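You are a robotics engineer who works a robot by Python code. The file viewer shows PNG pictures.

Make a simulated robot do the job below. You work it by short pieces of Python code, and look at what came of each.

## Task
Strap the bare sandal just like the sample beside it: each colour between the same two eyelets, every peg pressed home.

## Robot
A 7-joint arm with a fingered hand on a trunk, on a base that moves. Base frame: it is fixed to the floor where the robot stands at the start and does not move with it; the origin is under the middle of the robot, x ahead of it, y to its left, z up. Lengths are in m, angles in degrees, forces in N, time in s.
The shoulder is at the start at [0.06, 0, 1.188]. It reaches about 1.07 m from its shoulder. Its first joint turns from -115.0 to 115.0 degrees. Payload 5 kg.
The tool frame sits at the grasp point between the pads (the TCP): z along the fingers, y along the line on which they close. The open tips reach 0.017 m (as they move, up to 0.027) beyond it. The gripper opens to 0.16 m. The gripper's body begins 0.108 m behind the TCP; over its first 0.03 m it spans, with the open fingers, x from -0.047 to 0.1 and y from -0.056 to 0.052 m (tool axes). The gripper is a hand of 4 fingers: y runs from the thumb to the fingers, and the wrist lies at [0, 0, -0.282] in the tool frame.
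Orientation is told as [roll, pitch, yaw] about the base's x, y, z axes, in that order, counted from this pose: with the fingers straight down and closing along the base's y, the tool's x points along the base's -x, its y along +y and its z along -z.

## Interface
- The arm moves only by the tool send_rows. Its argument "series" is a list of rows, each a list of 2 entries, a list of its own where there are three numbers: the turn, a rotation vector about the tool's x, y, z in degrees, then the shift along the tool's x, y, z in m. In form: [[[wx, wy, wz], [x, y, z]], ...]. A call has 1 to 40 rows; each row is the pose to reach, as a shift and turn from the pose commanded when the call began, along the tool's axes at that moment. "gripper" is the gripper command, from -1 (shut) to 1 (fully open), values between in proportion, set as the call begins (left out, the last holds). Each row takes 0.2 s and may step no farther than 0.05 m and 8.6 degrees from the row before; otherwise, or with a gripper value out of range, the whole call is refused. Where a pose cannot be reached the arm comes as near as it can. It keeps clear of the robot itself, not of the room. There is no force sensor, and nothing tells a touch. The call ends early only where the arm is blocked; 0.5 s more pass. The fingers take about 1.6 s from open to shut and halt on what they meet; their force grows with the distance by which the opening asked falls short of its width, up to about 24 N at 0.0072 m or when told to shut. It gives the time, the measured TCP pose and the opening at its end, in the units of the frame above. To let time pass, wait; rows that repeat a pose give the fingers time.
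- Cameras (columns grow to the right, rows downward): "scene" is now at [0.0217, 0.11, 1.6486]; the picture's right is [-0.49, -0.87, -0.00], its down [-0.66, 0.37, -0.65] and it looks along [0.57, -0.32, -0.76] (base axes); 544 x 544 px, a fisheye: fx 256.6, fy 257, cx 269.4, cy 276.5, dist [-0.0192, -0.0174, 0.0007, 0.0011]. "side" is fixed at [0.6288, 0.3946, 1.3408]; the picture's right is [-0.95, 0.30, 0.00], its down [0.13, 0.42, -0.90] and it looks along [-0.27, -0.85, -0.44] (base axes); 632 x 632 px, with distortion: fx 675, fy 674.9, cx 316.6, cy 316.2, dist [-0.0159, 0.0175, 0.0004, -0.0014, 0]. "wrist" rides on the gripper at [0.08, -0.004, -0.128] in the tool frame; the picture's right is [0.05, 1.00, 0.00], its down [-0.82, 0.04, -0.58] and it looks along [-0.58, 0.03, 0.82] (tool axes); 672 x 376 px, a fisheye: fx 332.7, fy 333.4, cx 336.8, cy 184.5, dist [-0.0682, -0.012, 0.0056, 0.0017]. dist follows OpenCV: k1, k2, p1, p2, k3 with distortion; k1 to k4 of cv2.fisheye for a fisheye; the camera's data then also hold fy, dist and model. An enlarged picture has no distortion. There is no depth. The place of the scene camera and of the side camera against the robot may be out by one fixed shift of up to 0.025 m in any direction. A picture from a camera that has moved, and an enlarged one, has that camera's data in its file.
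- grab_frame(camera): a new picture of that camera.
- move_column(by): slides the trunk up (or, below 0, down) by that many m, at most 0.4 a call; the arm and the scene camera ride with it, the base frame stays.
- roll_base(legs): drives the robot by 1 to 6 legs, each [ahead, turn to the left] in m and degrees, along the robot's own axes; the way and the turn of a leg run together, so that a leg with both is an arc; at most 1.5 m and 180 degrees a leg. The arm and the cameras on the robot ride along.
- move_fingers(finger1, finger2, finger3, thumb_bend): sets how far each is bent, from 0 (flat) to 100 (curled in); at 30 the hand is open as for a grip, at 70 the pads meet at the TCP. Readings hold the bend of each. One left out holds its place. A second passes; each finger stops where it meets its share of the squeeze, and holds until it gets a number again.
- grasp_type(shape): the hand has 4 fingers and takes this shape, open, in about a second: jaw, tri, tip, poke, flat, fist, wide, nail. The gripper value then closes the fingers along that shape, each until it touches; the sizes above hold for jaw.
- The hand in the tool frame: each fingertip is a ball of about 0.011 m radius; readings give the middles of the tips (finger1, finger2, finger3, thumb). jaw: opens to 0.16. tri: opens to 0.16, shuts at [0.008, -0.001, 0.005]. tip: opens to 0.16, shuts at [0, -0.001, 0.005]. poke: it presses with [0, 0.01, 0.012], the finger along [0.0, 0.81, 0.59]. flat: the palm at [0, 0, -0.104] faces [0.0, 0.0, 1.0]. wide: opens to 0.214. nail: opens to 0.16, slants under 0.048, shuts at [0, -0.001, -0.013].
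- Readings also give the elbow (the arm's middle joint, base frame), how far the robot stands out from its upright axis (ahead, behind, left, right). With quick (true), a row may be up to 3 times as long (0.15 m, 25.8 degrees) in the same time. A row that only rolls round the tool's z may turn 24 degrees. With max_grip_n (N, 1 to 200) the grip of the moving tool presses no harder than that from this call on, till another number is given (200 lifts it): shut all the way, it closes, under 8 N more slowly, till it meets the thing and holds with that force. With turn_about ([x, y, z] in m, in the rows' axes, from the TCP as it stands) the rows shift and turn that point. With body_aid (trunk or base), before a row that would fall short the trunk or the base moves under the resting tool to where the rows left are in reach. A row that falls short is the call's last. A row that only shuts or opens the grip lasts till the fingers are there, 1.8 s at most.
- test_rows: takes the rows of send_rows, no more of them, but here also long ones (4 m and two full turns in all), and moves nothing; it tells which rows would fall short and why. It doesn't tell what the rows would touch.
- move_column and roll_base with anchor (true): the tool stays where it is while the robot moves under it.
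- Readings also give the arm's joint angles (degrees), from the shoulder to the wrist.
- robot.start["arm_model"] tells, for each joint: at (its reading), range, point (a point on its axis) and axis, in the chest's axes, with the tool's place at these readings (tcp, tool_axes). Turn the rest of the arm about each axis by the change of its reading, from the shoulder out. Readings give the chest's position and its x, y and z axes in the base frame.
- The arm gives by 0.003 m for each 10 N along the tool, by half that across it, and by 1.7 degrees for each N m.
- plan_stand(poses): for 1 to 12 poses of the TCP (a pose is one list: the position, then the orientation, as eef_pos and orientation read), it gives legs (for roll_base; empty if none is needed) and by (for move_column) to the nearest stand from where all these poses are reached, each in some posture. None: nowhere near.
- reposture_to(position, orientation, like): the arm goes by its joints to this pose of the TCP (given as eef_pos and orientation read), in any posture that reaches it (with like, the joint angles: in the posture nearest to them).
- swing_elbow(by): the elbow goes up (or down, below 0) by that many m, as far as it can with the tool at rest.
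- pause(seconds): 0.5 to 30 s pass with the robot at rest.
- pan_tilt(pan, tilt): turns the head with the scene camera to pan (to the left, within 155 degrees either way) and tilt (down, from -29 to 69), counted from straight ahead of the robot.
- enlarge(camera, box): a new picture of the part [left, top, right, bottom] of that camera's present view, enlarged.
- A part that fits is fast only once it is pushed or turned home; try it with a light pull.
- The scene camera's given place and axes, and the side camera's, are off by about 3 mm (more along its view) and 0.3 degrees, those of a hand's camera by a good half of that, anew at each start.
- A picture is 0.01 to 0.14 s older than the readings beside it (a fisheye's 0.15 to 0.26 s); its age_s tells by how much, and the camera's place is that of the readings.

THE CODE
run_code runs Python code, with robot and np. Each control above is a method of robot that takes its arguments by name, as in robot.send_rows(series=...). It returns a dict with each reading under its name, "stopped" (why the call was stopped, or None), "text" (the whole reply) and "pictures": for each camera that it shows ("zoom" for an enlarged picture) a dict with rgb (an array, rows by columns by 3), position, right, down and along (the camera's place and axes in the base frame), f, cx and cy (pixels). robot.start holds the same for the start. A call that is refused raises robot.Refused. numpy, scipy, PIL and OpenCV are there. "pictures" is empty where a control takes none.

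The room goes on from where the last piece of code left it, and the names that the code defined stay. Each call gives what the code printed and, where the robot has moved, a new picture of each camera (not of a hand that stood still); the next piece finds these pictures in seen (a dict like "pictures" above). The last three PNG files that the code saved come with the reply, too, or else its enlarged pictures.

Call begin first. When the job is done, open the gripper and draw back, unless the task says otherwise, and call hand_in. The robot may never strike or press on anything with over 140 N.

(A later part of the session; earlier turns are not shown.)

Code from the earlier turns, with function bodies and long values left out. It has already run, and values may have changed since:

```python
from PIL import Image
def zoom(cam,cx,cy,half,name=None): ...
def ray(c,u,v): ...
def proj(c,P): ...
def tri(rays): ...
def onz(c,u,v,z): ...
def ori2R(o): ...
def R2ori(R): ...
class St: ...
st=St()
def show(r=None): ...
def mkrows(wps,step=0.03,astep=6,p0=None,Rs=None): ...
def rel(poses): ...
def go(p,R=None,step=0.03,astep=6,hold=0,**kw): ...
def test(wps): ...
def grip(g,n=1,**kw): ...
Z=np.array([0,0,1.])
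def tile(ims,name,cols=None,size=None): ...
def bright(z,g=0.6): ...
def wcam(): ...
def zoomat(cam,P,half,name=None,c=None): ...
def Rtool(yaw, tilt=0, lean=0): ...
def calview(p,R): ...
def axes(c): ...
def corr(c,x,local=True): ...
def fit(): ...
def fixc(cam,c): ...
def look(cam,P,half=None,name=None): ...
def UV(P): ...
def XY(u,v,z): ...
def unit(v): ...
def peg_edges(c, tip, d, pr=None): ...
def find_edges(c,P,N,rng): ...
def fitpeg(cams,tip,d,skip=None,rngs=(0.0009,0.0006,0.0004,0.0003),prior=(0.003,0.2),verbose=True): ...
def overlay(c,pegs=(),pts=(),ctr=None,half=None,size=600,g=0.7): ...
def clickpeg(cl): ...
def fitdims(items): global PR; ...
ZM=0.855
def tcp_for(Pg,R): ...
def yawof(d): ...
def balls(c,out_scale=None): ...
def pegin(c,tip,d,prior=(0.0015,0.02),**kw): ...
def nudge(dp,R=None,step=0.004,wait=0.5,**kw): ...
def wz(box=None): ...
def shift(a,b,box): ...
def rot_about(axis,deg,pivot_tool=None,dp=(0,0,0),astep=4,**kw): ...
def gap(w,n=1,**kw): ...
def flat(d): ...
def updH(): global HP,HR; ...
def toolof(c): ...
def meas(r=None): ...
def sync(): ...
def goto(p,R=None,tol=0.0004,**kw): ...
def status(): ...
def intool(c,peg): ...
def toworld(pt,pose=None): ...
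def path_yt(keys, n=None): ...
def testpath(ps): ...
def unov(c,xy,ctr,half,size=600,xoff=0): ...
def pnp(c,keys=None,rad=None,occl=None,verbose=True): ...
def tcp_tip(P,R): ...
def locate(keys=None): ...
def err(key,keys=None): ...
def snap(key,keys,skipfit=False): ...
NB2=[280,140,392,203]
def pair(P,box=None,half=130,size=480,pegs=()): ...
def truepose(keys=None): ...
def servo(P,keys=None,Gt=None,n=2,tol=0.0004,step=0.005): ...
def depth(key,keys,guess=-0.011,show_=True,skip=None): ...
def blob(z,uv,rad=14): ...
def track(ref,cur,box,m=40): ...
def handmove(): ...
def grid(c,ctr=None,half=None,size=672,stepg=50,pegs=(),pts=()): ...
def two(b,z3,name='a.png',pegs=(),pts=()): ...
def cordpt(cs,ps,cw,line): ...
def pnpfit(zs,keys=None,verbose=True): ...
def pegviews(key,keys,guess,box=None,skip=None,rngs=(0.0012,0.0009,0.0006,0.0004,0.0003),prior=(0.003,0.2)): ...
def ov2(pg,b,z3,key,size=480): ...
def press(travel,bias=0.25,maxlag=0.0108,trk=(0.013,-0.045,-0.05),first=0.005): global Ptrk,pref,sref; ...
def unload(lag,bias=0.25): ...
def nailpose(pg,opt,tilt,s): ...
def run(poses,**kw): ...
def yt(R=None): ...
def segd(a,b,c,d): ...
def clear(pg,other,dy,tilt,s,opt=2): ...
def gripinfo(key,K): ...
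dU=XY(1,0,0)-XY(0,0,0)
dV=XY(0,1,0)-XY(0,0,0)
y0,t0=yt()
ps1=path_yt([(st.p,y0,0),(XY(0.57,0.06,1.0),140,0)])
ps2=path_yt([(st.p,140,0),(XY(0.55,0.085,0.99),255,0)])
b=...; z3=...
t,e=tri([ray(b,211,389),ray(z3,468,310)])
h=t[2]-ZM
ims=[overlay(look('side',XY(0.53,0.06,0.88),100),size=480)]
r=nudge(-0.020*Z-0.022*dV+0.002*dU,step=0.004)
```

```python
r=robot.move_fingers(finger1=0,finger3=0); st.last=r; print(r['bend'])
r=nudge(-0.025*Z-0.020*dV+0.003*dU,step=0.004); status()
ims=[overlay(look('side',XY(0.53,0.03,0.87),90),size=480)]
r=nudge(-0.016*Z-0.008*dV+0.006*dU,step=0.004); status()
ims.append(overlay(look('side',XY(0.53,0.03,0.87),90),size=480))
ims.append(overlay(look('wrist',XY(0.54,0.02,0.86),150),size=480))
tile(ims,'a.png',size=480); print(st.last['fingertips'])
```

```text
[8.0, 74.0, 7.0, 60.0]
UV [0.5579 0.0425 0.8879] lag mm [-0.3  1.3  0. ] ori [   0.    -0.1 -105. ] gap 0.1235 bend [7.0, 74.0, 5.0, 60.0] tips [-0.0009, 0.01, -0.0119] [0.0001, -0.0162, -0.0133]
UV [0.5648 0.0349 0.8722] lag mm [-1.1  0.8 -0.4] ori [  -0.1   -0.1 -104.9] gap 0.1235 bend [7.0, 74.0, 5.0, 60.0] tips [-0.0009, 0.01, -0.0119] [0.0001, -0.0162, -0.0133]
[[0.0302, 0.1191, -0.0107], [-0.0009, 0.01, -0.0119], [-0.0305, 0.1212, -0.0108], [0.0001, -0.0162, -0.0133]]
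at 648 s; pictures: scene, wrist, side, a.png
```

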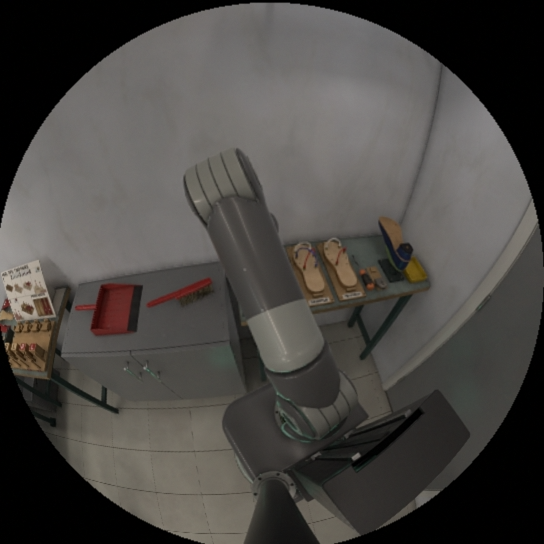

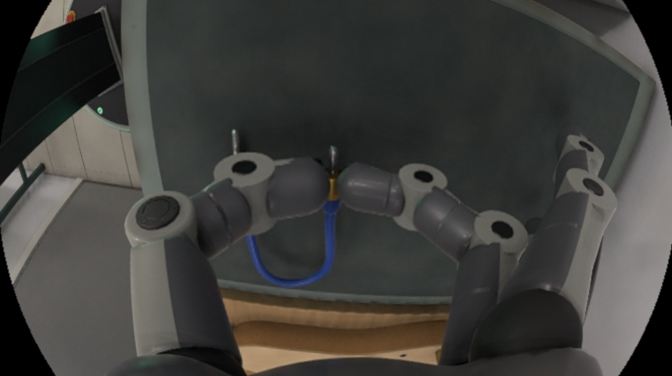

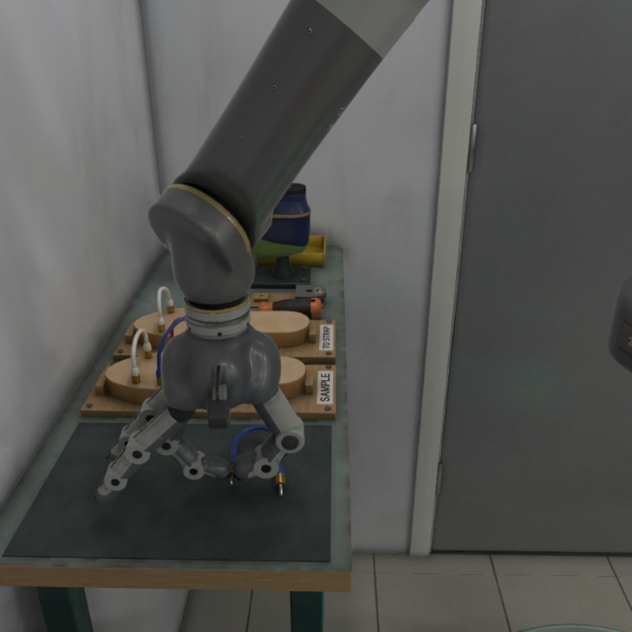

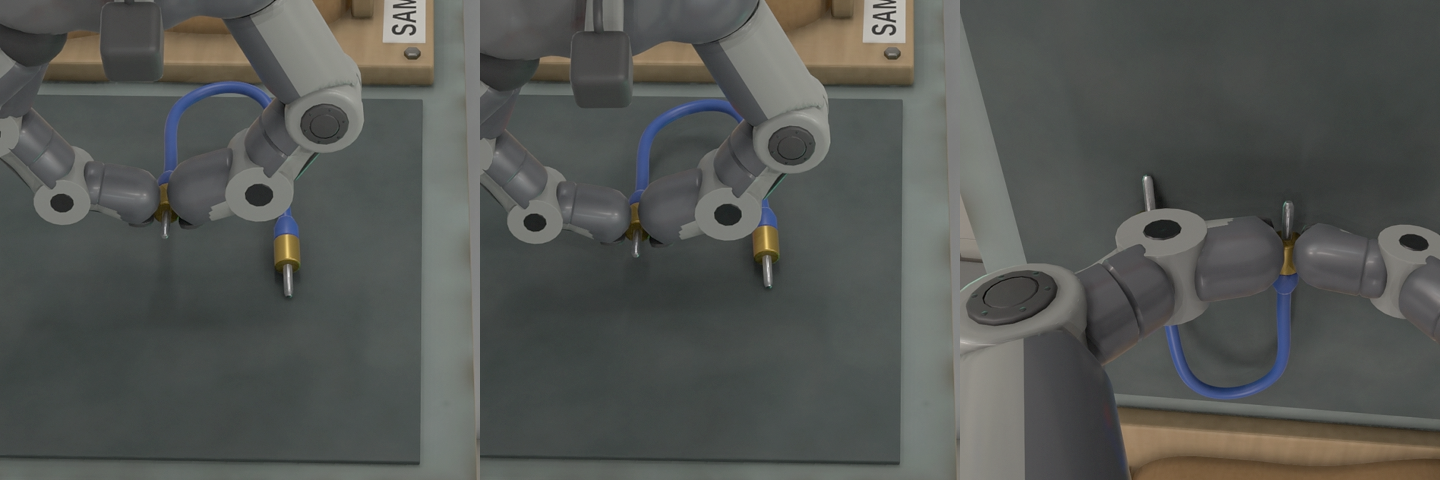

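```python
r=nudge(-0.014*Z+0.004*dU,step=0.003); status()
r=nudge(-0.0015*Z,step=0.003); status()
r=gap(0.02); 
r=nudge(0.02*Z,step=0.004); r=nudge(0.08*Z-0.02*dV,step=0.015); status()
Pb=XY(0.54,0.02,0.86)
b=look('wrist',Pb,120); z3=look('side',Pb,70)
two(b,z3,'a.png')
```

```text
UV [0.5682 0.0356 0.8584] lag mm [-0.6  0.1 -0.5] ori [  -0.1    0.1 -105. ] gap 0.1235 bend [7.0, 74.0, 5.0, 60.0] tips [-0.0009, 0.01, -0.0119] [0.0001, -0.0162, -0.0133]
UV [0.5688 0.0355 0.856 ] lag mm [-1.2  0.2  0.4] ori [   0.    -0.1 -105.1] gap 0.1235 bend [7.0, 74.0, 5.0, 60.0] tips [-0.0009, 0.01, -0.0119] [0.0001, -0.0162, -0.0133]
UV [0.5679 0.0157 0.9571] lag mm [-0.3 -0.  -0.8] ori [  -0.1    0.  -105.1] gap 0.0196 bend [2.0, 71.0, 2.0, 56.0] tips [0.0004, 0.0205, -0.0125] [0.0001, -0.0232, -0.0133]
at 656 s; pictures: scene, wrist, side, a.png
```

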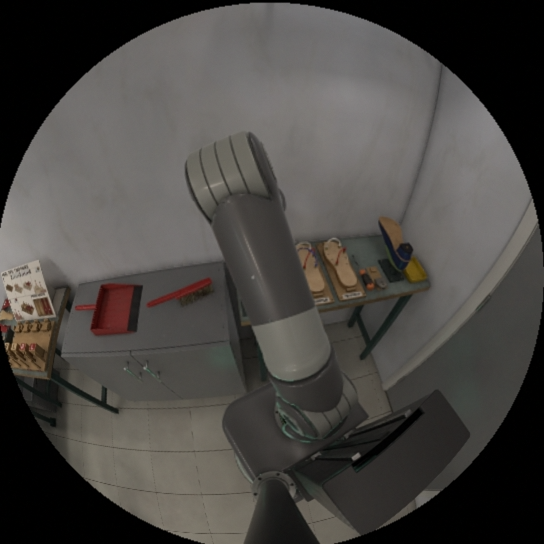

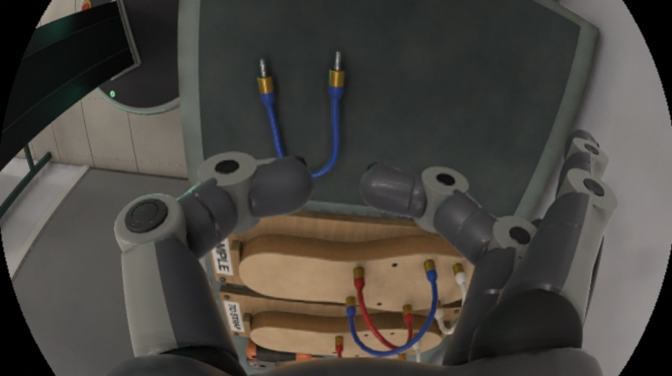

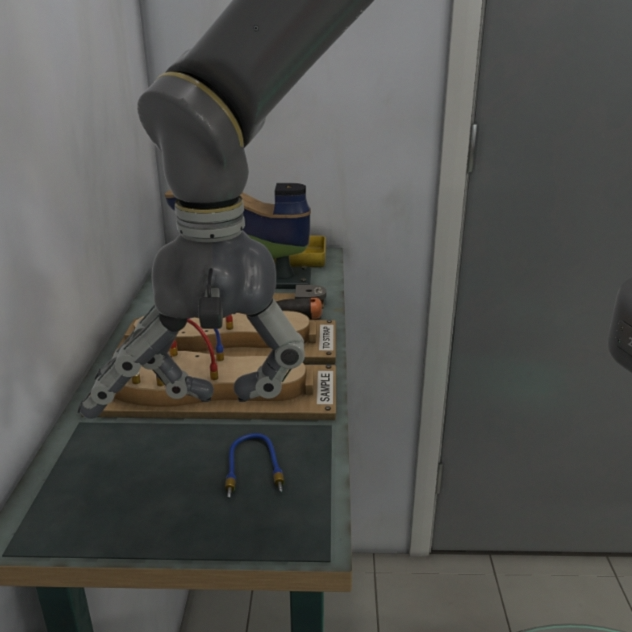

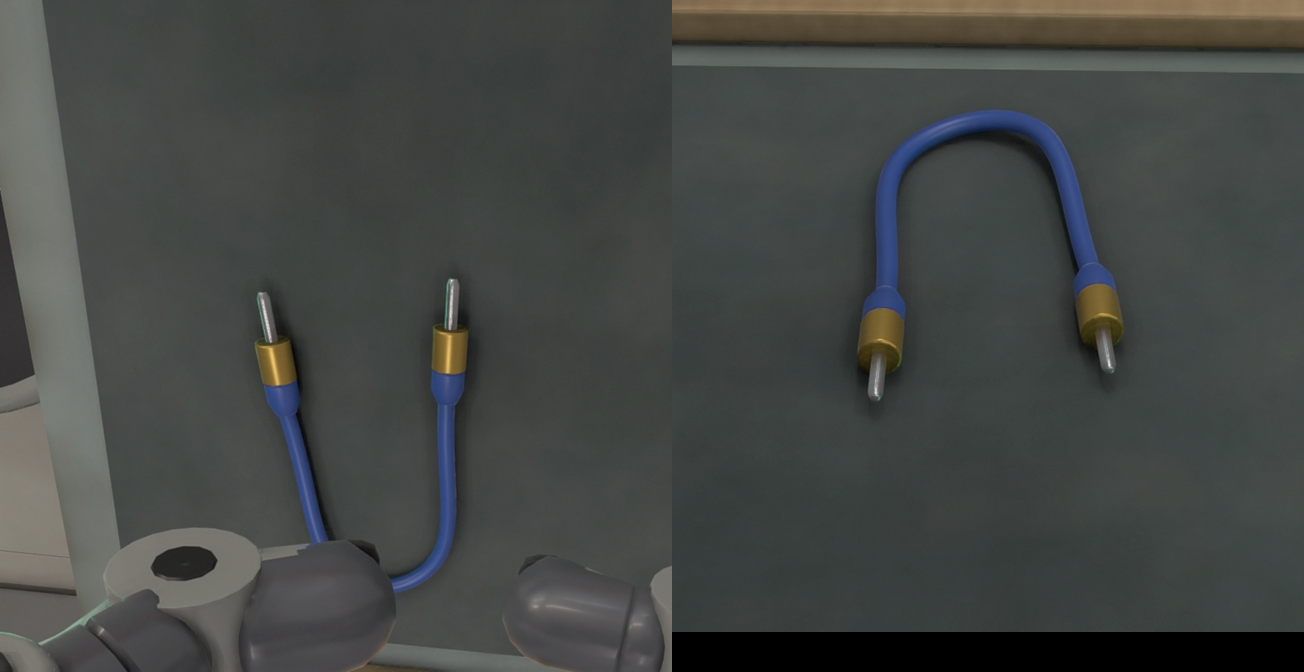

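```python
bA=fitpeg([b,z3],*clickpeg([(b,(263,292),(288,415)),(z3,(1109-672,371),(1088-672,266))]))
bB=fitpeg([b,z3],*clickpeg([(b,(454,279),(446,404)),(z3,(875-672,399),(886-672,289))]))
two(b,z3,'a.png',pegs=[bA,bB])
for tilt in (15,20,25):
    Pt,Rp,th,f1=clear(bA,bB,0,tilt,0.007); print(tilt,UV(Pt),round(th*1000,1),f1,yt(Rp),'cam',UV(Pt+Rp@np.array([0.1,0,-0.128])))
```

```text
click len 0.0351 [0.0004 0.0004 0.0004 0.0004]
fit n [56, 56] med res px 0.26 tipUV [0.5105 0.0406 0.862 ] dUV [-0.1864  0.9824  0.0077]
click len 0.0349 [0.0003 0.0003 0.0003 0.0003]
fit n [56, 56] med res px 0.26 tipUV [0.5631 0.0506 0.862 ] dUV [-0.0664  0.9978 -0.0018]
15 [0.5129 0.021  0.8558] 2.3 [ 0.3972 -0.0341  0.8616] (np.float64(81.74396782164055), np.float64(15.000000000000002)) cam [ 0.5371 -0.1064  0.9536]
20 [0.5129 0.0212 0.8563] 2.1 [ 0.3972 -0.0344  0.8592] (np.float64(81.74396782164055), np.float64(19.999999999999996)) cam [ 0.5386 -0.1142  0.9424]
25 [0.5129 0.0213 0.8568] 1.8 [ 0.3972 -0.0344  0.8568] (np.float64(81.74396782164055), np.float64(25.0)) cam [ 0.5398 -0.1209  0.9305]
at 656 s; pictures: a.png
```

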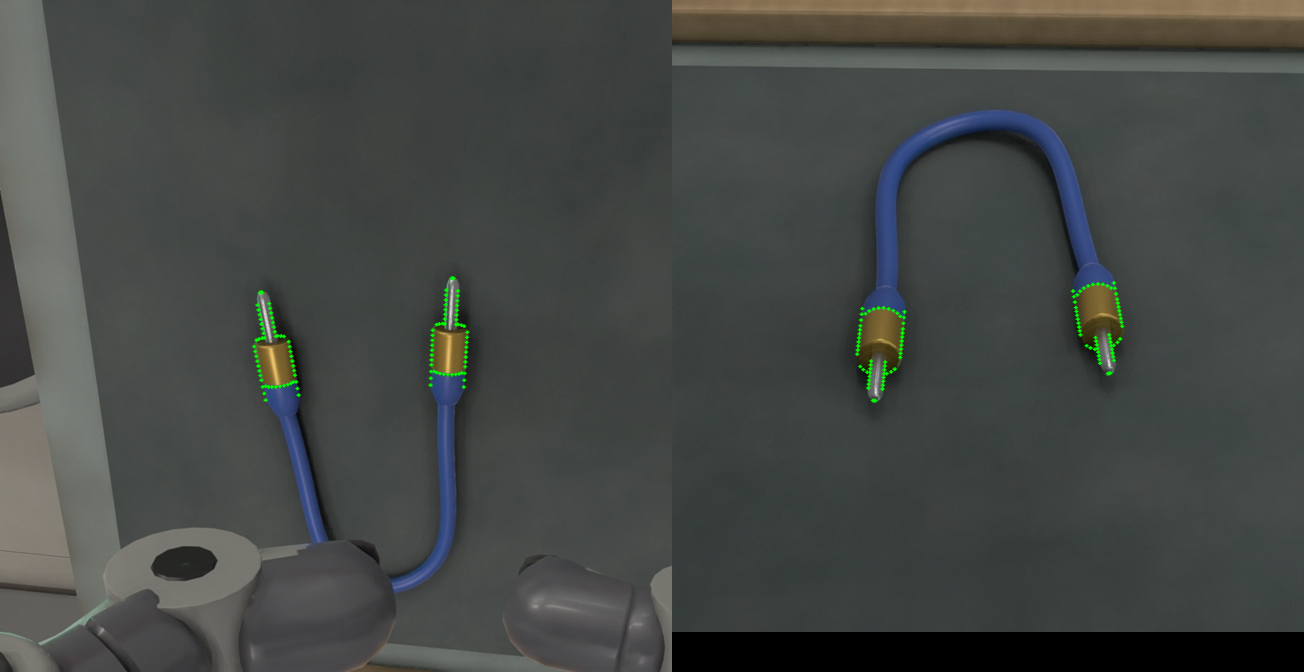

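```python
Pt,Rp,th,f1=clear(bA,bB,0,20,0.007); yb,tb=yt(Rp)
ps=path_yt([(st.p,255,0),(XY(0.56,0.04,1.02),245,0),(XY(0.53,0.04,1.02),120,0)])
if testpath(ps):
    r=run(ps)
    ps=path_yt([(st.p,120,0),(Pt+0.10*Z,yb,15),(Pt+0.025*Z,yb,20)])
    if testpath(ps):
        r=run(ps); r=goto(Pt+0.022*Z,Rp); status(); show(); print(st.last['elbow'])
        b2=look('wrist',bA[0]-0.019*bA[1],90); z3=look('side',bA[0]-0.019*bA[1],53)
        p,R=toolof(b2); Pn=p+R@np.array([0,-0.0013,-0.0015])
        two(b2,z3,'a.png',pegs=[bA,bB],pts=[Pn])
```

```text
every row is in reach
fingertips at the last pose, as now bent (base frame): [[0.419, -0.223, 1.033], [0.494, -0.145, 1.031], [0.391, -0.17, 1.032], [0.531, -0.123, 1.032]]
every row is in reach
fingertips at the last pose, as now bent (base frame): [[0.362, -0.163, 0.883], [0.469, -0.149, 0.891], [0.372, -0.107, 0.902], [0.511, -0.155, 0.892]]
UV [0.5138 0.0201 0.8783] lag mm [-0.9  1.   0. ] ori [ -0.1 -20.1  81.8] gap 0.0196 bend [2.0, 71.0, 2.0, 56.0] tips [0.0004, 0.0205, -0.0125] [0.0001, -0.0232, -0.0133]
t 667.8 pos [0.4918, -0.1499, 0.8798] ori [-0.1, -20.1, 81.8] gap 0.0196 q [-17.4, 56.7, -60.6, 115.1, 47.6, 85.6, 79.8] stopped None
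[0.3908, 0.0688, 1.3678]
at 668 s; pictures: scene, wrist, side, a.png
```

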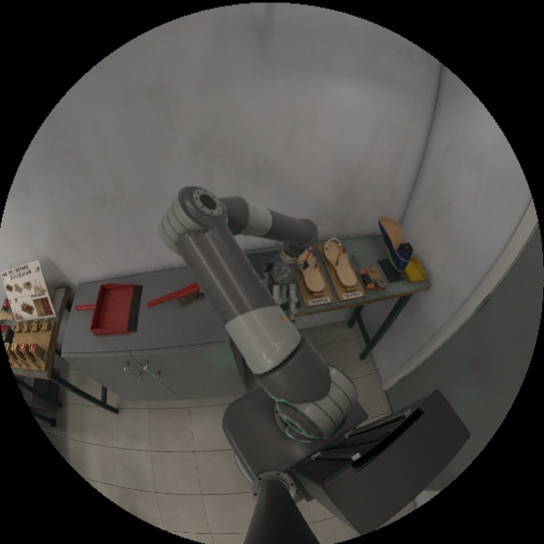

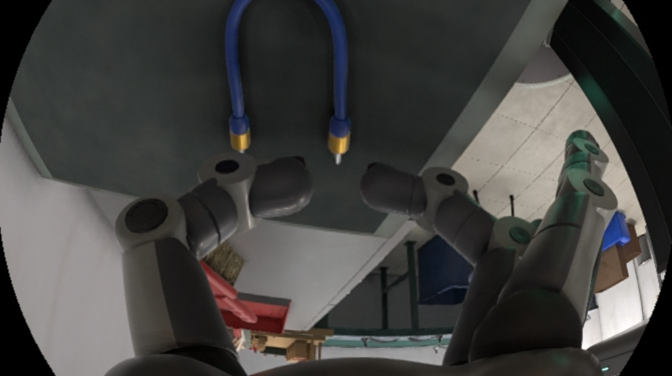

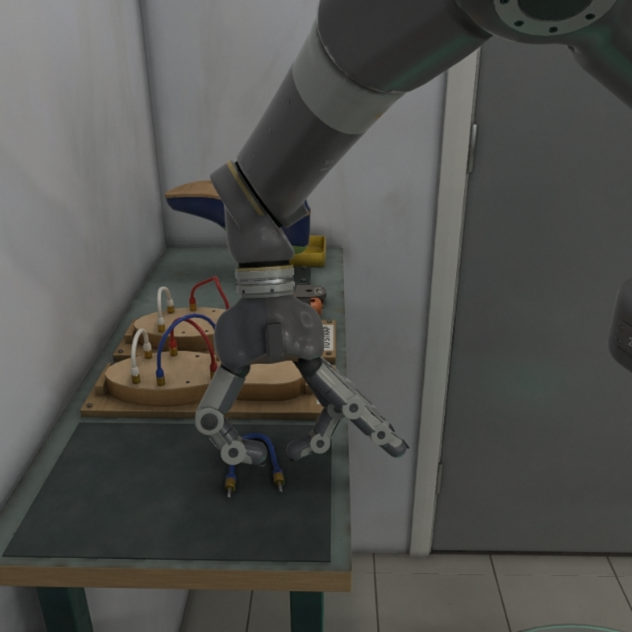

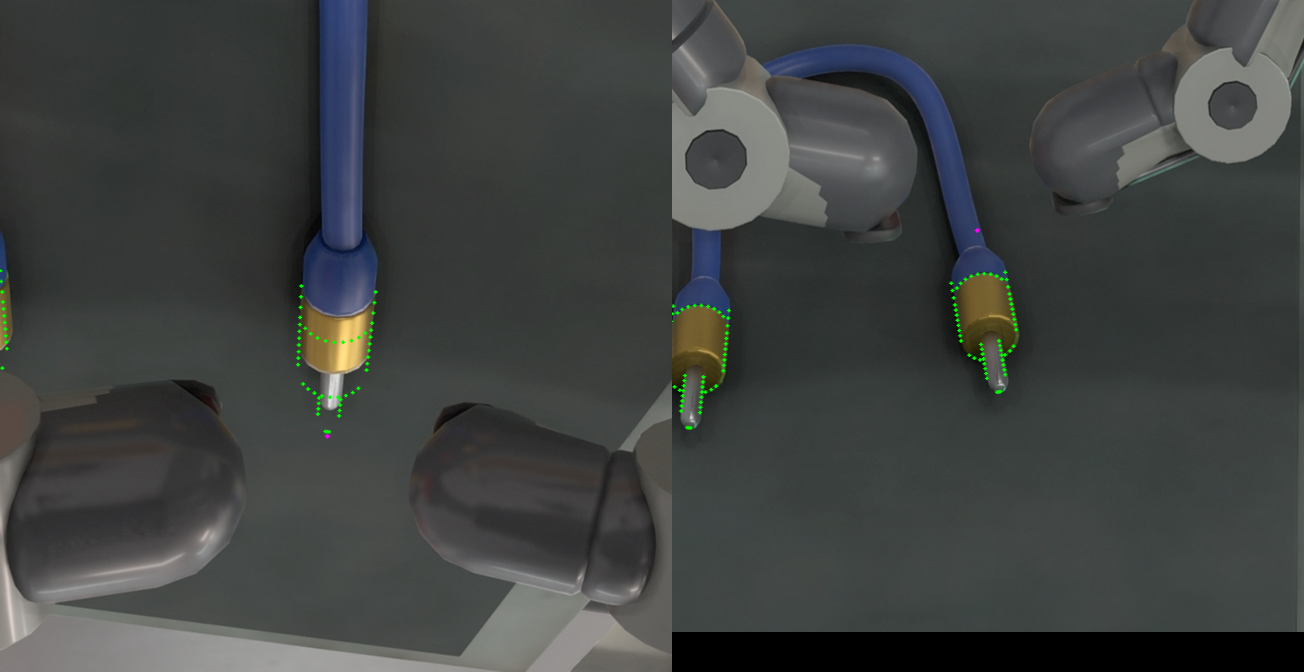

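```python
r=nudge(-0.014*Z,step=0.004); status()
for dz in (0.004,0.003,0.002):
    r=nudge(-dz*Z,step=0.003); status()
b2=wz(NB2); z3=look('side',bA[0]-0.019*bA[1],53)
p,R=toolof(b2); Pn=p+R@np.array([0,-0.0013,-0.0015])
two(b2,z3,'a.png',pegs=[bA],pts=[Pn])
```

```text
UV [0.5149 0.02   0.867 ] lag mm [-2.   1.2 -2.7] ori [ -0.1 -20.   81.9] gap 0.0196 bend [2.0, 71.0, 2.0, 56.0] tips [0.0004, 0.0205, -0.0125] [0.0001, -0.0232, -0.0133]
UV [0.5152 0.0193 0.86  ] lag mm [-2.3  1.9  0.3] ori [ -0.1 -20.   81.9] gap 0.0196 bend [2.0, 71.0, 2.0, 56.0] tips [0.0004, 0.0205, -0.0125] [0.0001, -0.0232, -0.0133]
UV [0.5131 0.0208 0.8576] lag mm [-0.2  0.3 -0.3] ori [ -0.2 -20.   81.9] gap 0.0196 bend [2.0, 71.0, 2.0, 56.0] tips [0.0004, 0.0205, -0.0125] [0.0001, -0.0232, -0.0133]
UV [0.514  0.0215 0.8565] lag mm [-1.1 -0.4 -1.2] ori [ -0.4 -20.   82. ] gap 0.0203 bend [2.0, 71.0, 2.0, 55.0] tips [0.0004, 0.0205, -0.0125] [-0.0003, -0.0233, -0.0142]
at 673 s; pictures: scene, wrist, side, a.png
```

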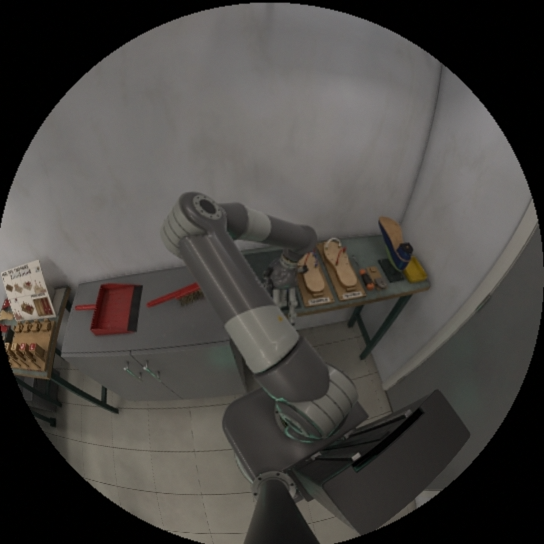

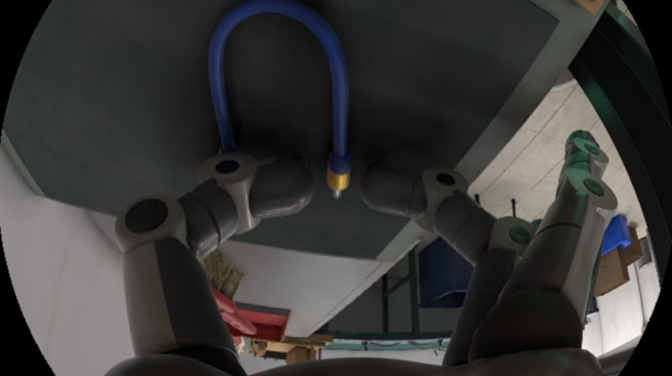

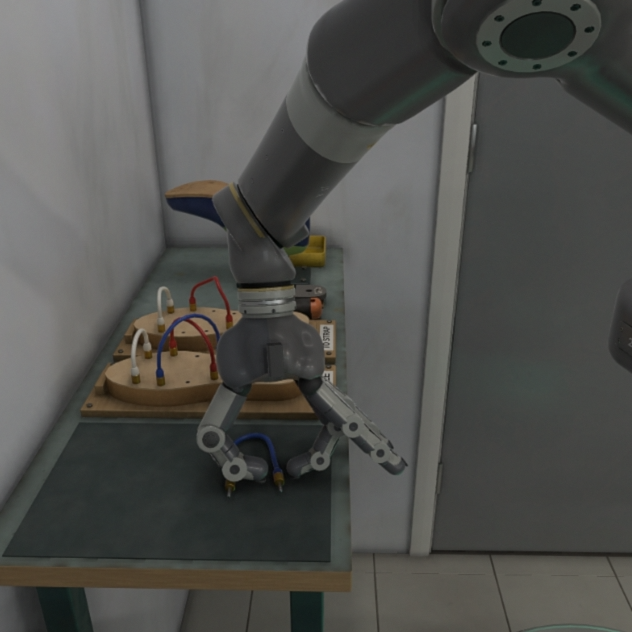

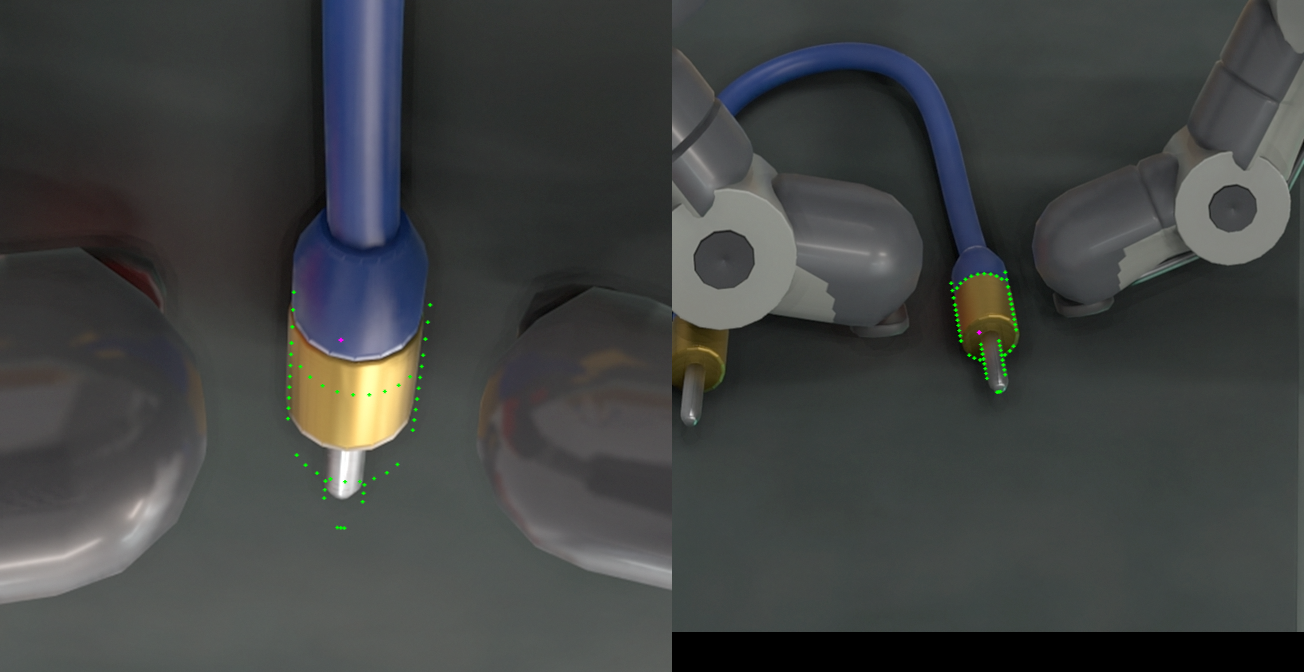

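```python
zz=Pn[2]-0.0017+0.005
t=onz(b2,343,492,zz); print(UV(t))
pg=fitpeg([b2],t+0.001*bA[1],bA[1],prior=(0.0008,0.02)); 
# slide along the view ray to the known height
o=b2['position']; k=(zz-o[2])/(pg[0][2]-o[2]); t2=o+(pg[0]-o)*k
print(UV(t2),'in tool',R.T@(t2-p),'station of nail mid',(t2-Pn)@bA[1], 'lateral',(t2-Pn)@flat(R[:,1]))
```

```text
[0.5111 0.0377 0.8612]
fit n [49] med res px 0.4 tipUV [0.5113 0.037  0.8616] dUV [-0.1964  0.9805  0.0097]
[0.5112 0.0376 0.8612] in tool [-0.0169 -0.0003  0.0012] station of nail mid 0.01683657014264051 lateral 0.0010391317261001939
at 673 s; pictures: none, as the robot has not moved
```

```python
z4=look('side',bA[0]-0.019*bA[1]+0.012*dU+0.005*Z,53)
im=overlay(z4,pts=balls(z4),ctr=bA[0]-0.019*bA[1]+0.012*dU+0.005*Z,half=250,size=1000,g=0.55)
Image.fromarray(im).save('a.png')
```

```text
at 673 s; pictures: a.png
```

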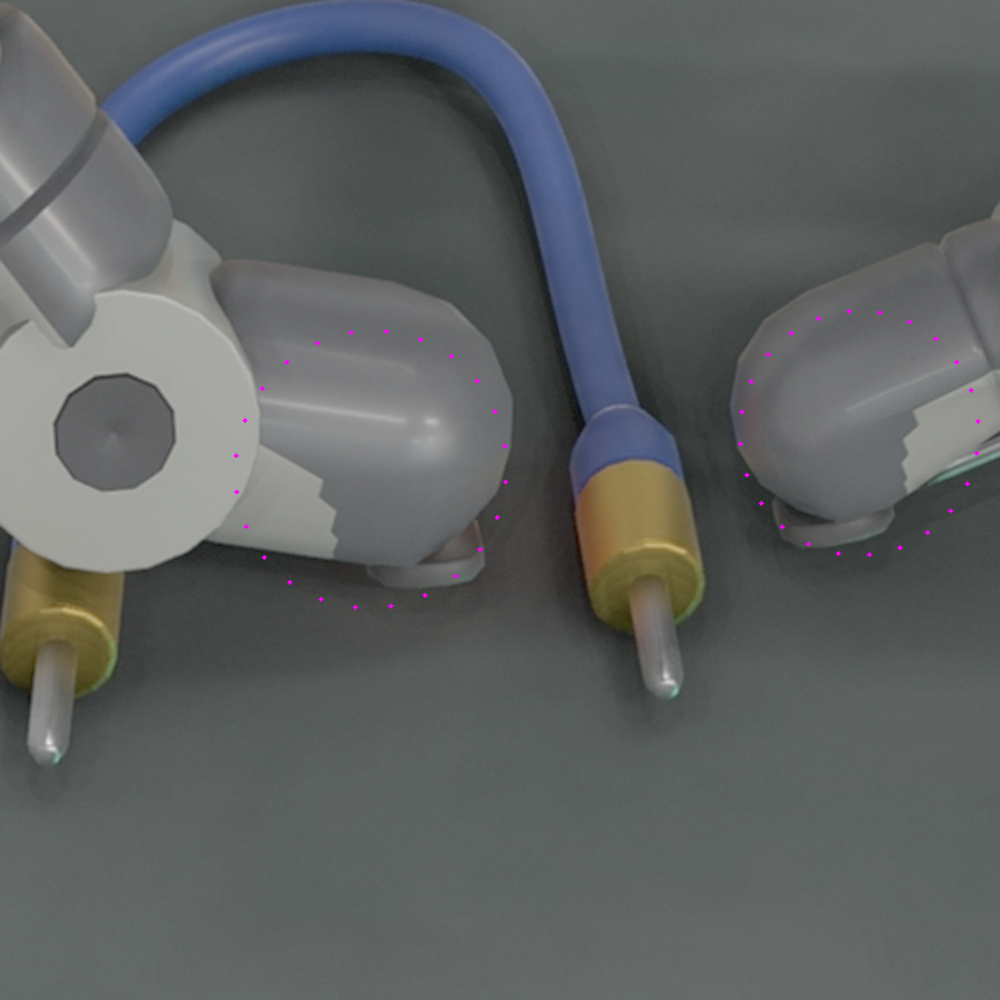

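```python
Pg=bA[0]-0.019*bA[1]; p,R=meas(); Ptrk=p+R@np.array([-0.012,0.040,-0.024]); sref=look('side',Pg,53); pref=st.p.copy()
for i in range(3):
    r=nudge(-0.0012*Z,step=0.001); m=handmove()
    if (pref-st.p)[2]+m[1]/1000>0.002: break
b2=wz(NB2); z3=look('side',Pg,53)
two(b2,z3,'a.png',pts=[Ptrk])
```

```text
cmd mm [ 0.   0.  -1.2] seen (u,z) mm [ 0.14 -0.29] 0.99 ori [-0.6, -20.0, 82.0] gap 0.0194
cmd mm [ 0.   0.  -2.4] seen (u,z) mm [ 0.35 -0.61] 1.0 ori [-0.9, -20.0, 82.1] gap 0.0191
cmd mm [ 0.   0.  -3.6] seen (u,z) mm [-0.12 -0.96] 1.0 ori [-1.1, -19.8, 82.3] gap 0.0191
at 676 s; pictures: scene, wrist, side, a.png
```

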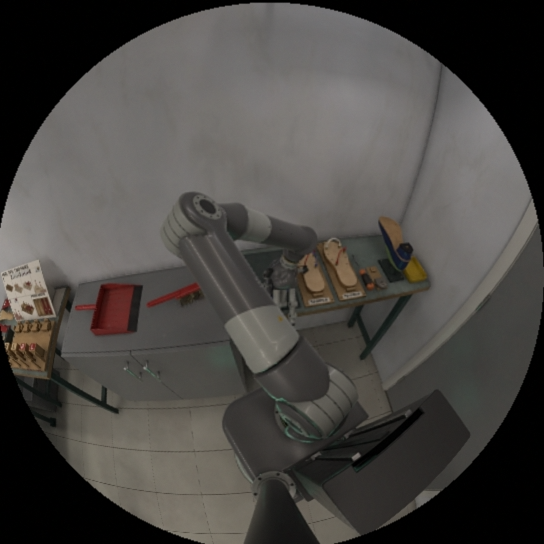

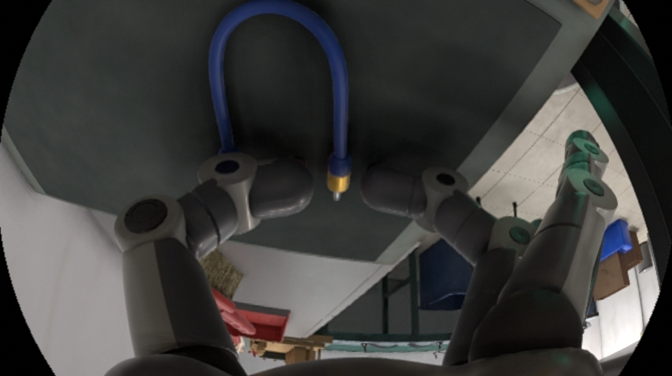

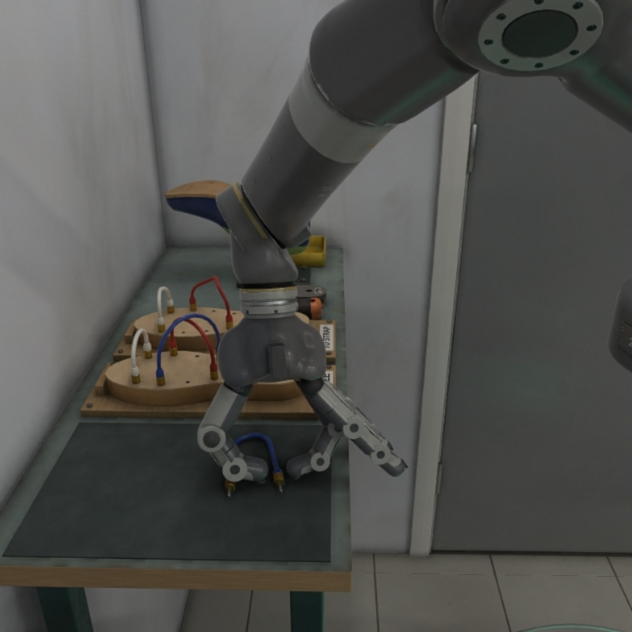

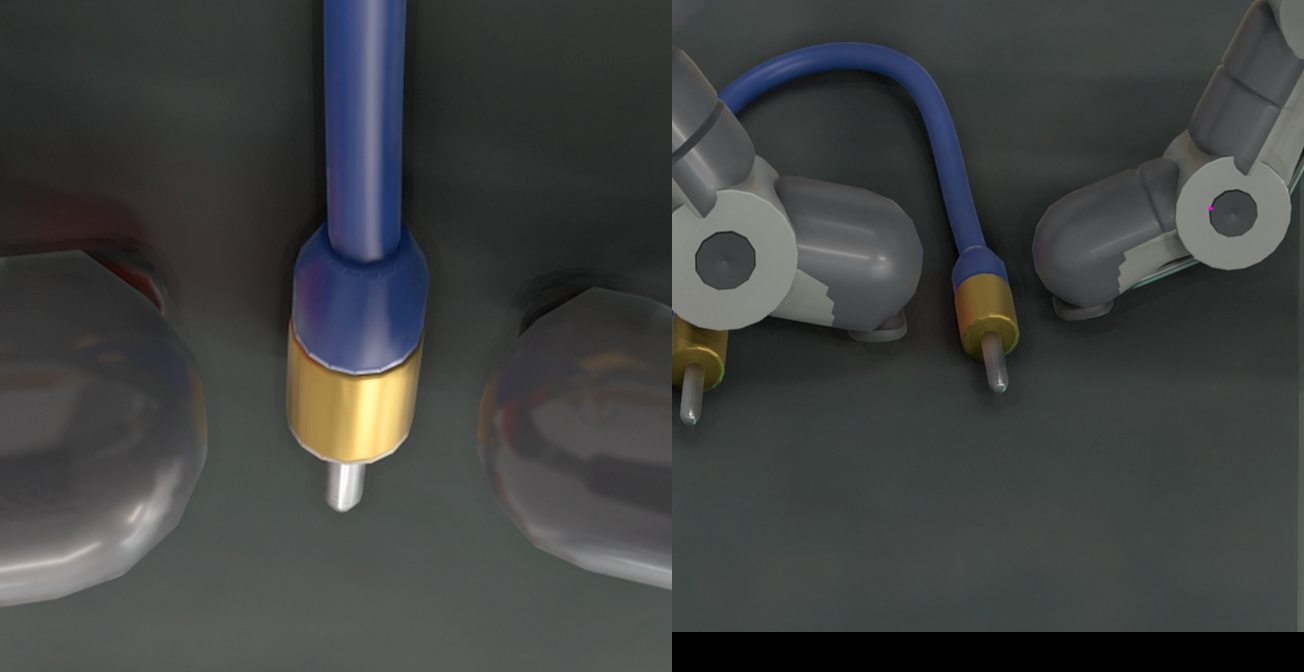

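```python
Yp=flat(st.R[:,1])
r=nudge(0.0062*Z,step=0.002); status()
r=nudge(0.009*Yp,step=0.002); status()
p,R=meas(); Ptrk=p+R@np.array([-0.012,0.043,-0.024]); sref=look('side',Pg,53); pref=st.p.copy()
for i in range(7):
    r=nudge(-0.0012*Z,step=0.001); m=handmove()
    if (pref-st.p)[2]+m[1]/1000>0.002: break
b2=wz(NB2); z3=look('side',Pg,53)
two(b2,z3,'a.png',pts=[Ptrk])
```

```text
UV [0.5139 0.0188 0.8586] lag mm [-1.   2.4 -0.7] ori [ -0.  -20.2  81.9] gap 0.0197 bend [2.0, 71.0, 2.0, 56.0] tips [0.0004, 0.0205, -0.0125] [0.0006, -0.0233, -0.0137]
UV [0.5057 0.0181 0.8584] lag mm [-1.7  1.4 -0.5] ori [ -0.1 -20.   81.9] gap 0.0197 bend [2.0, 71.0, 2.0, 56.0] tips [0.0004, 0.0205, -0.0125] [0.0006, -0.0233, -0.0137]
cmd mm [ 0.   0.  -1.2] seen (u,z) mm [ 0.07 -1.01] 0.99 ori [-0.1, -20.1, 81.8] gap 0.0197
cmd mm [ 0.   0.  -2.4] seen (u,z) mm [ 0.14 -2.02] 1.0 ori [-0.1, -20.1, 81.8] gap 0.0197
cmd mm [ 0.   0.  -3.6] seen (u,z) mm [ 0.19 -3.03] 1.0 ori [-0.1, -20.1, 81.8] gap 0.0197
cmd mm [ 0.   0.  -4.8] seen (u,z) mm [ 0.24 -4.01] 0.99 ori [-0.1, -20.1, 81.8] gap 0.0197
cmd mm [ 0.  0. -6.] seen (u,z) mm [ 0.36 -4.74] 1.0 ori [-0.1, -20.1, 81.8] gap 0.0205
cmd mm [ 0.   0.  -7.2] seen (u,z) mm [-0.22 -4.35] 1.0 ori [-0.4, -20.0, 81.8] gap 0.0207
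at 686 s; pictures: scene, wrist, side, a.png
```

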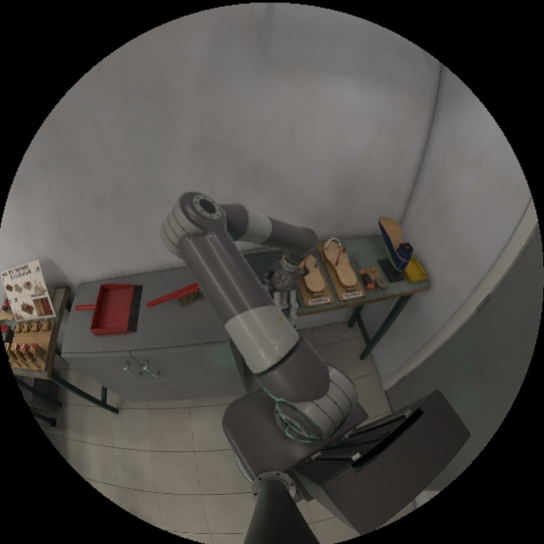

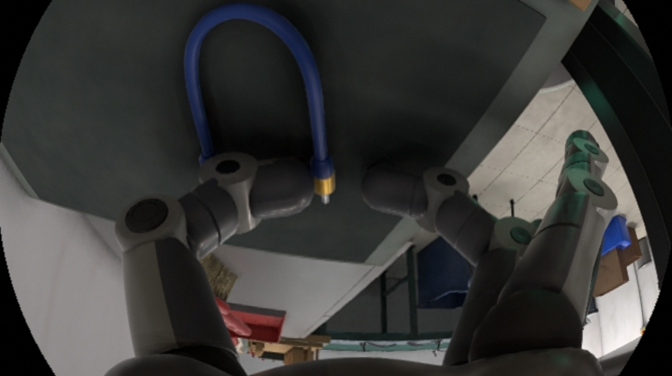

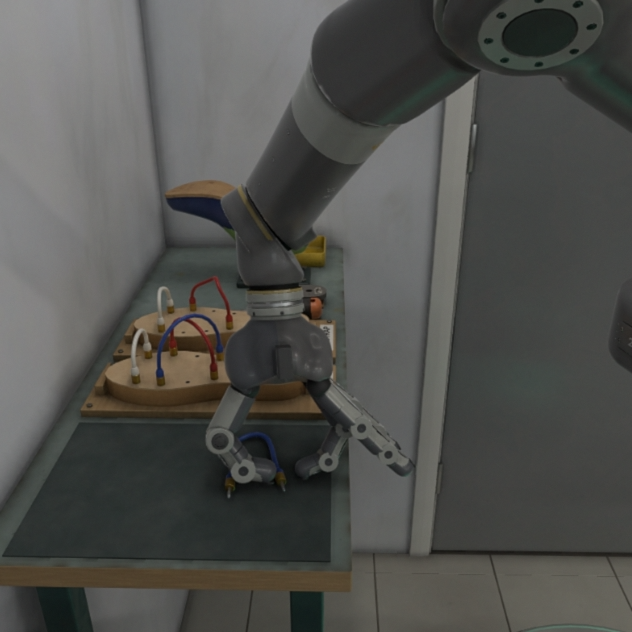

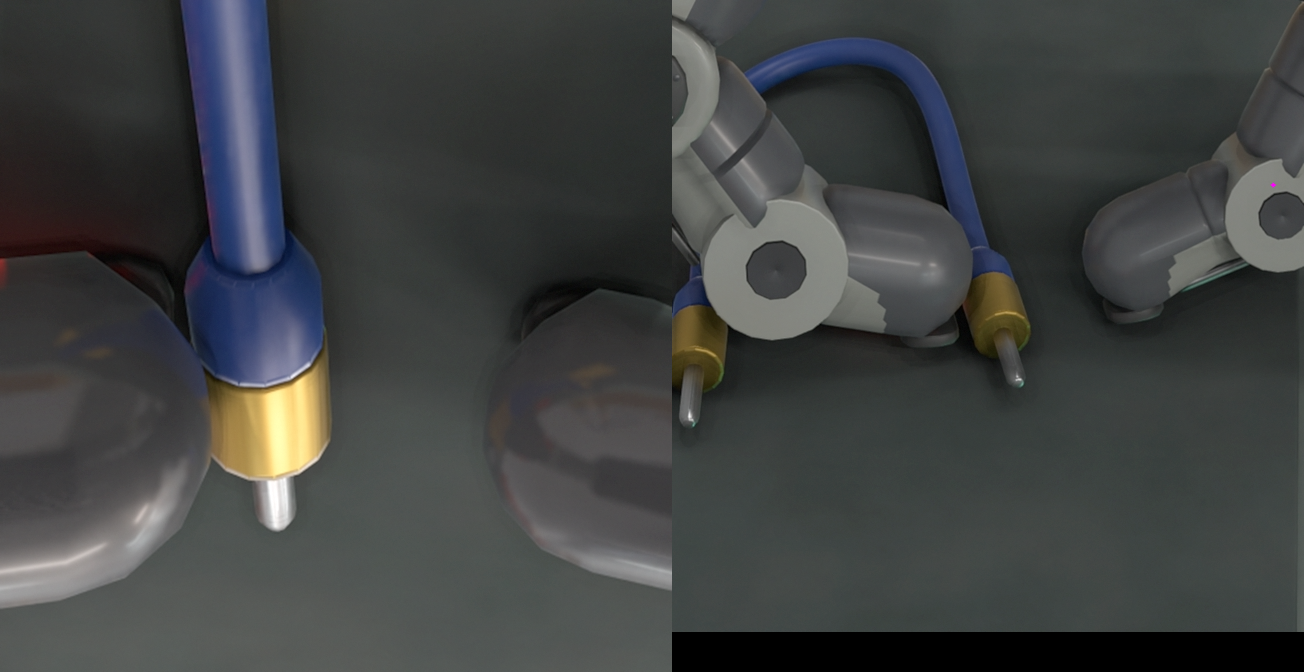

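```python
r=nudge(0.0005*Z,step=0.002)
r=grip(-1,1,max_grip_n=5); st.last=robot.pause(seconds=0.5); status()
b1=wz(NB2)
r=nudge(0.016*Z,step=0.004); status()
b2=wz(NB2); z3=look('side',st.p,53)
tile([overlay(b1,size=480),overlay(b2,size=480),overlay(z3,size=480)],'a.png',size=480)
```

```text
UV [0.5053 0.0184 0.8521] lag mm [-1.2  1.1 -0.9] ori [ -0.2 -20.   82. ] gap 0.0054 bend [3.0, 75.0, 4.0, 57.0] tips [0.0, 0.0091, -0.0118] [0.0001, -0.0192, -0.014]
UV [0.5042 0.0183 0.8678] lag mm [-0.1  1.1 -0.6] ori [ -0.1 -20.2  81.9] gap 0.0022 bend [14.0, 75.0, 14.0, 58.0] tips [0.0, 0.0076, -0.012] [0.0003, -0.0178, -0.0144]
at 690 s; pictures: scene, wrist, side, a.png
```

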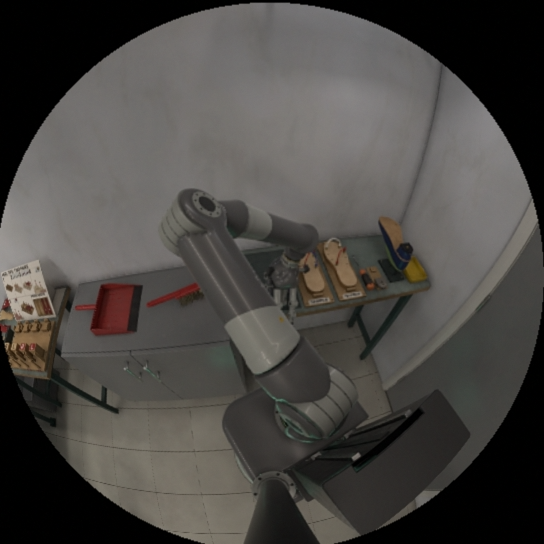

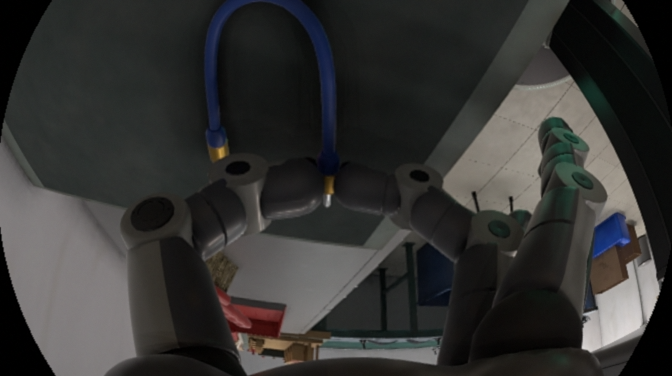

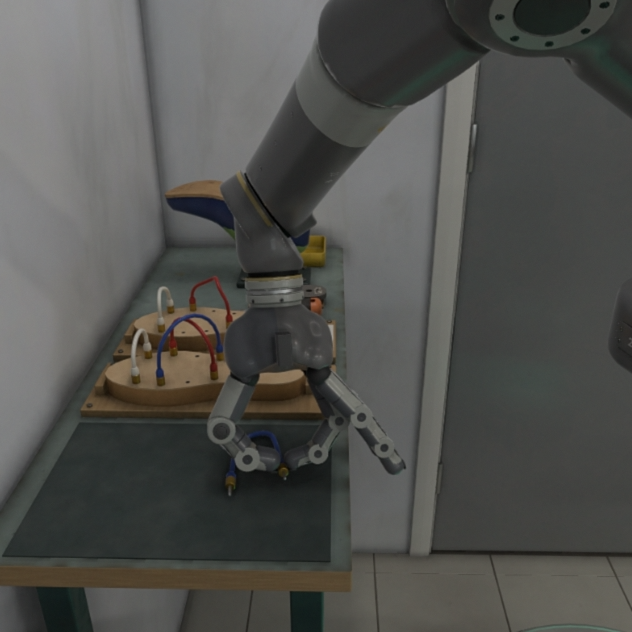

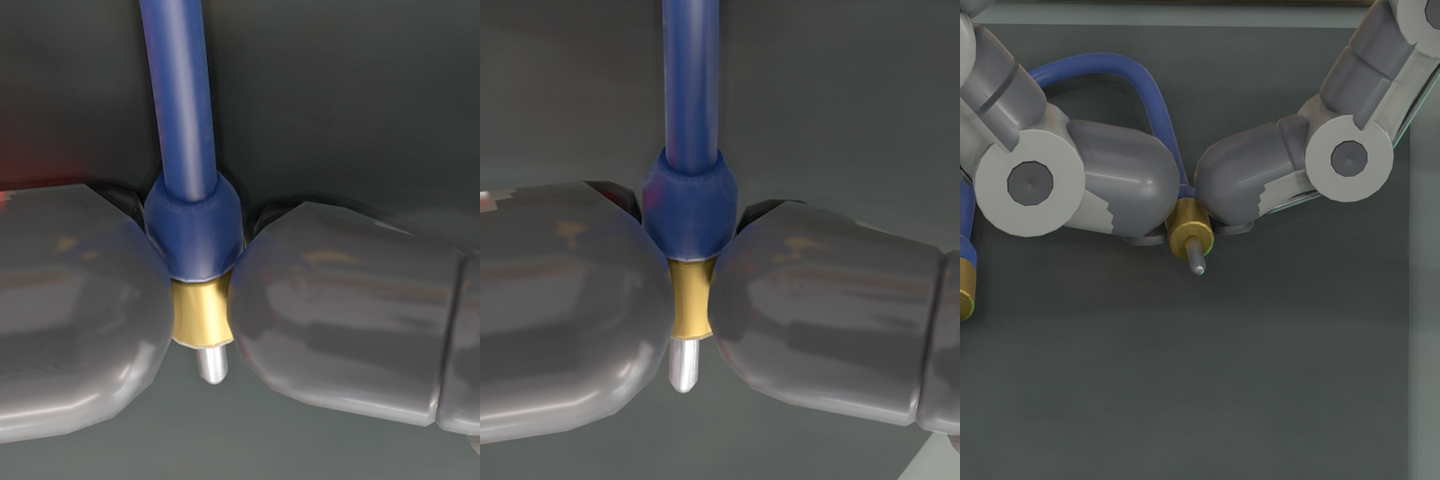

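```python
r=nudge(0.06*Z,step=0.008); status()
y0,t0=yt()
keys=[(st.p,y0,t0),(XY(0.52,0.02,1.09),y0+10,5),(XY(0.57,-0.10,1.12),155,-35),(XY(0.60,-0.25,1.08),190,-70)]
ps=path_yt(keys)
if testpath(ps):
    r=run(ps); st.last=robot.pause(seconds=1.0); status(); print(st.last['elbow'],st.last['joint angles'])
    b=wz(NB2); p,R=toolof(b); z3=look('side',p,53)
    g=(np.array([-0.021,-0.0045,0.0]),unit([-1,0,0.1]))
    two(b,z3,'a.png',pegs=[toworld(g,(p,R))])
```

```text
UV [0.5051 0.017  0.9269] lag mm [-1.1  2.5  0.3] ori [ -0.  -20.1  81.8] gap 0.0021 bend [14.0, 75.0, 14.0, 58.0] tips [0.0, 0.0076, -0.012] [0.0003, -0.0178, -0.0144]
every row is in reach
fingertips at the last pose, as now bent (base frame): [[0.51, -0.539, 1.109], [0.474, -0.442, 1.084], [0.49, -0.544, 1.053], [0.468, -0.416, 1.084]]
UV [ 0.6001 -0.2502  1.0805] lag mm [-3.   1.4 -1.5] ori [   0.2   70.1 -169.8] gap 0.0012 bend [15.0, 75.0, 14.0, 59.0] tips [-0.0004, 0.009, -0.0116] [-0.0011, -0.0169, -0.0141]
[0.1883, -0.2158, 1.4669] [55.8, 34.7, -18.6, 111.4, 63.6, 92.5, -80.2]
at 704 s; pictures: scene, wrist, side, a.png
```

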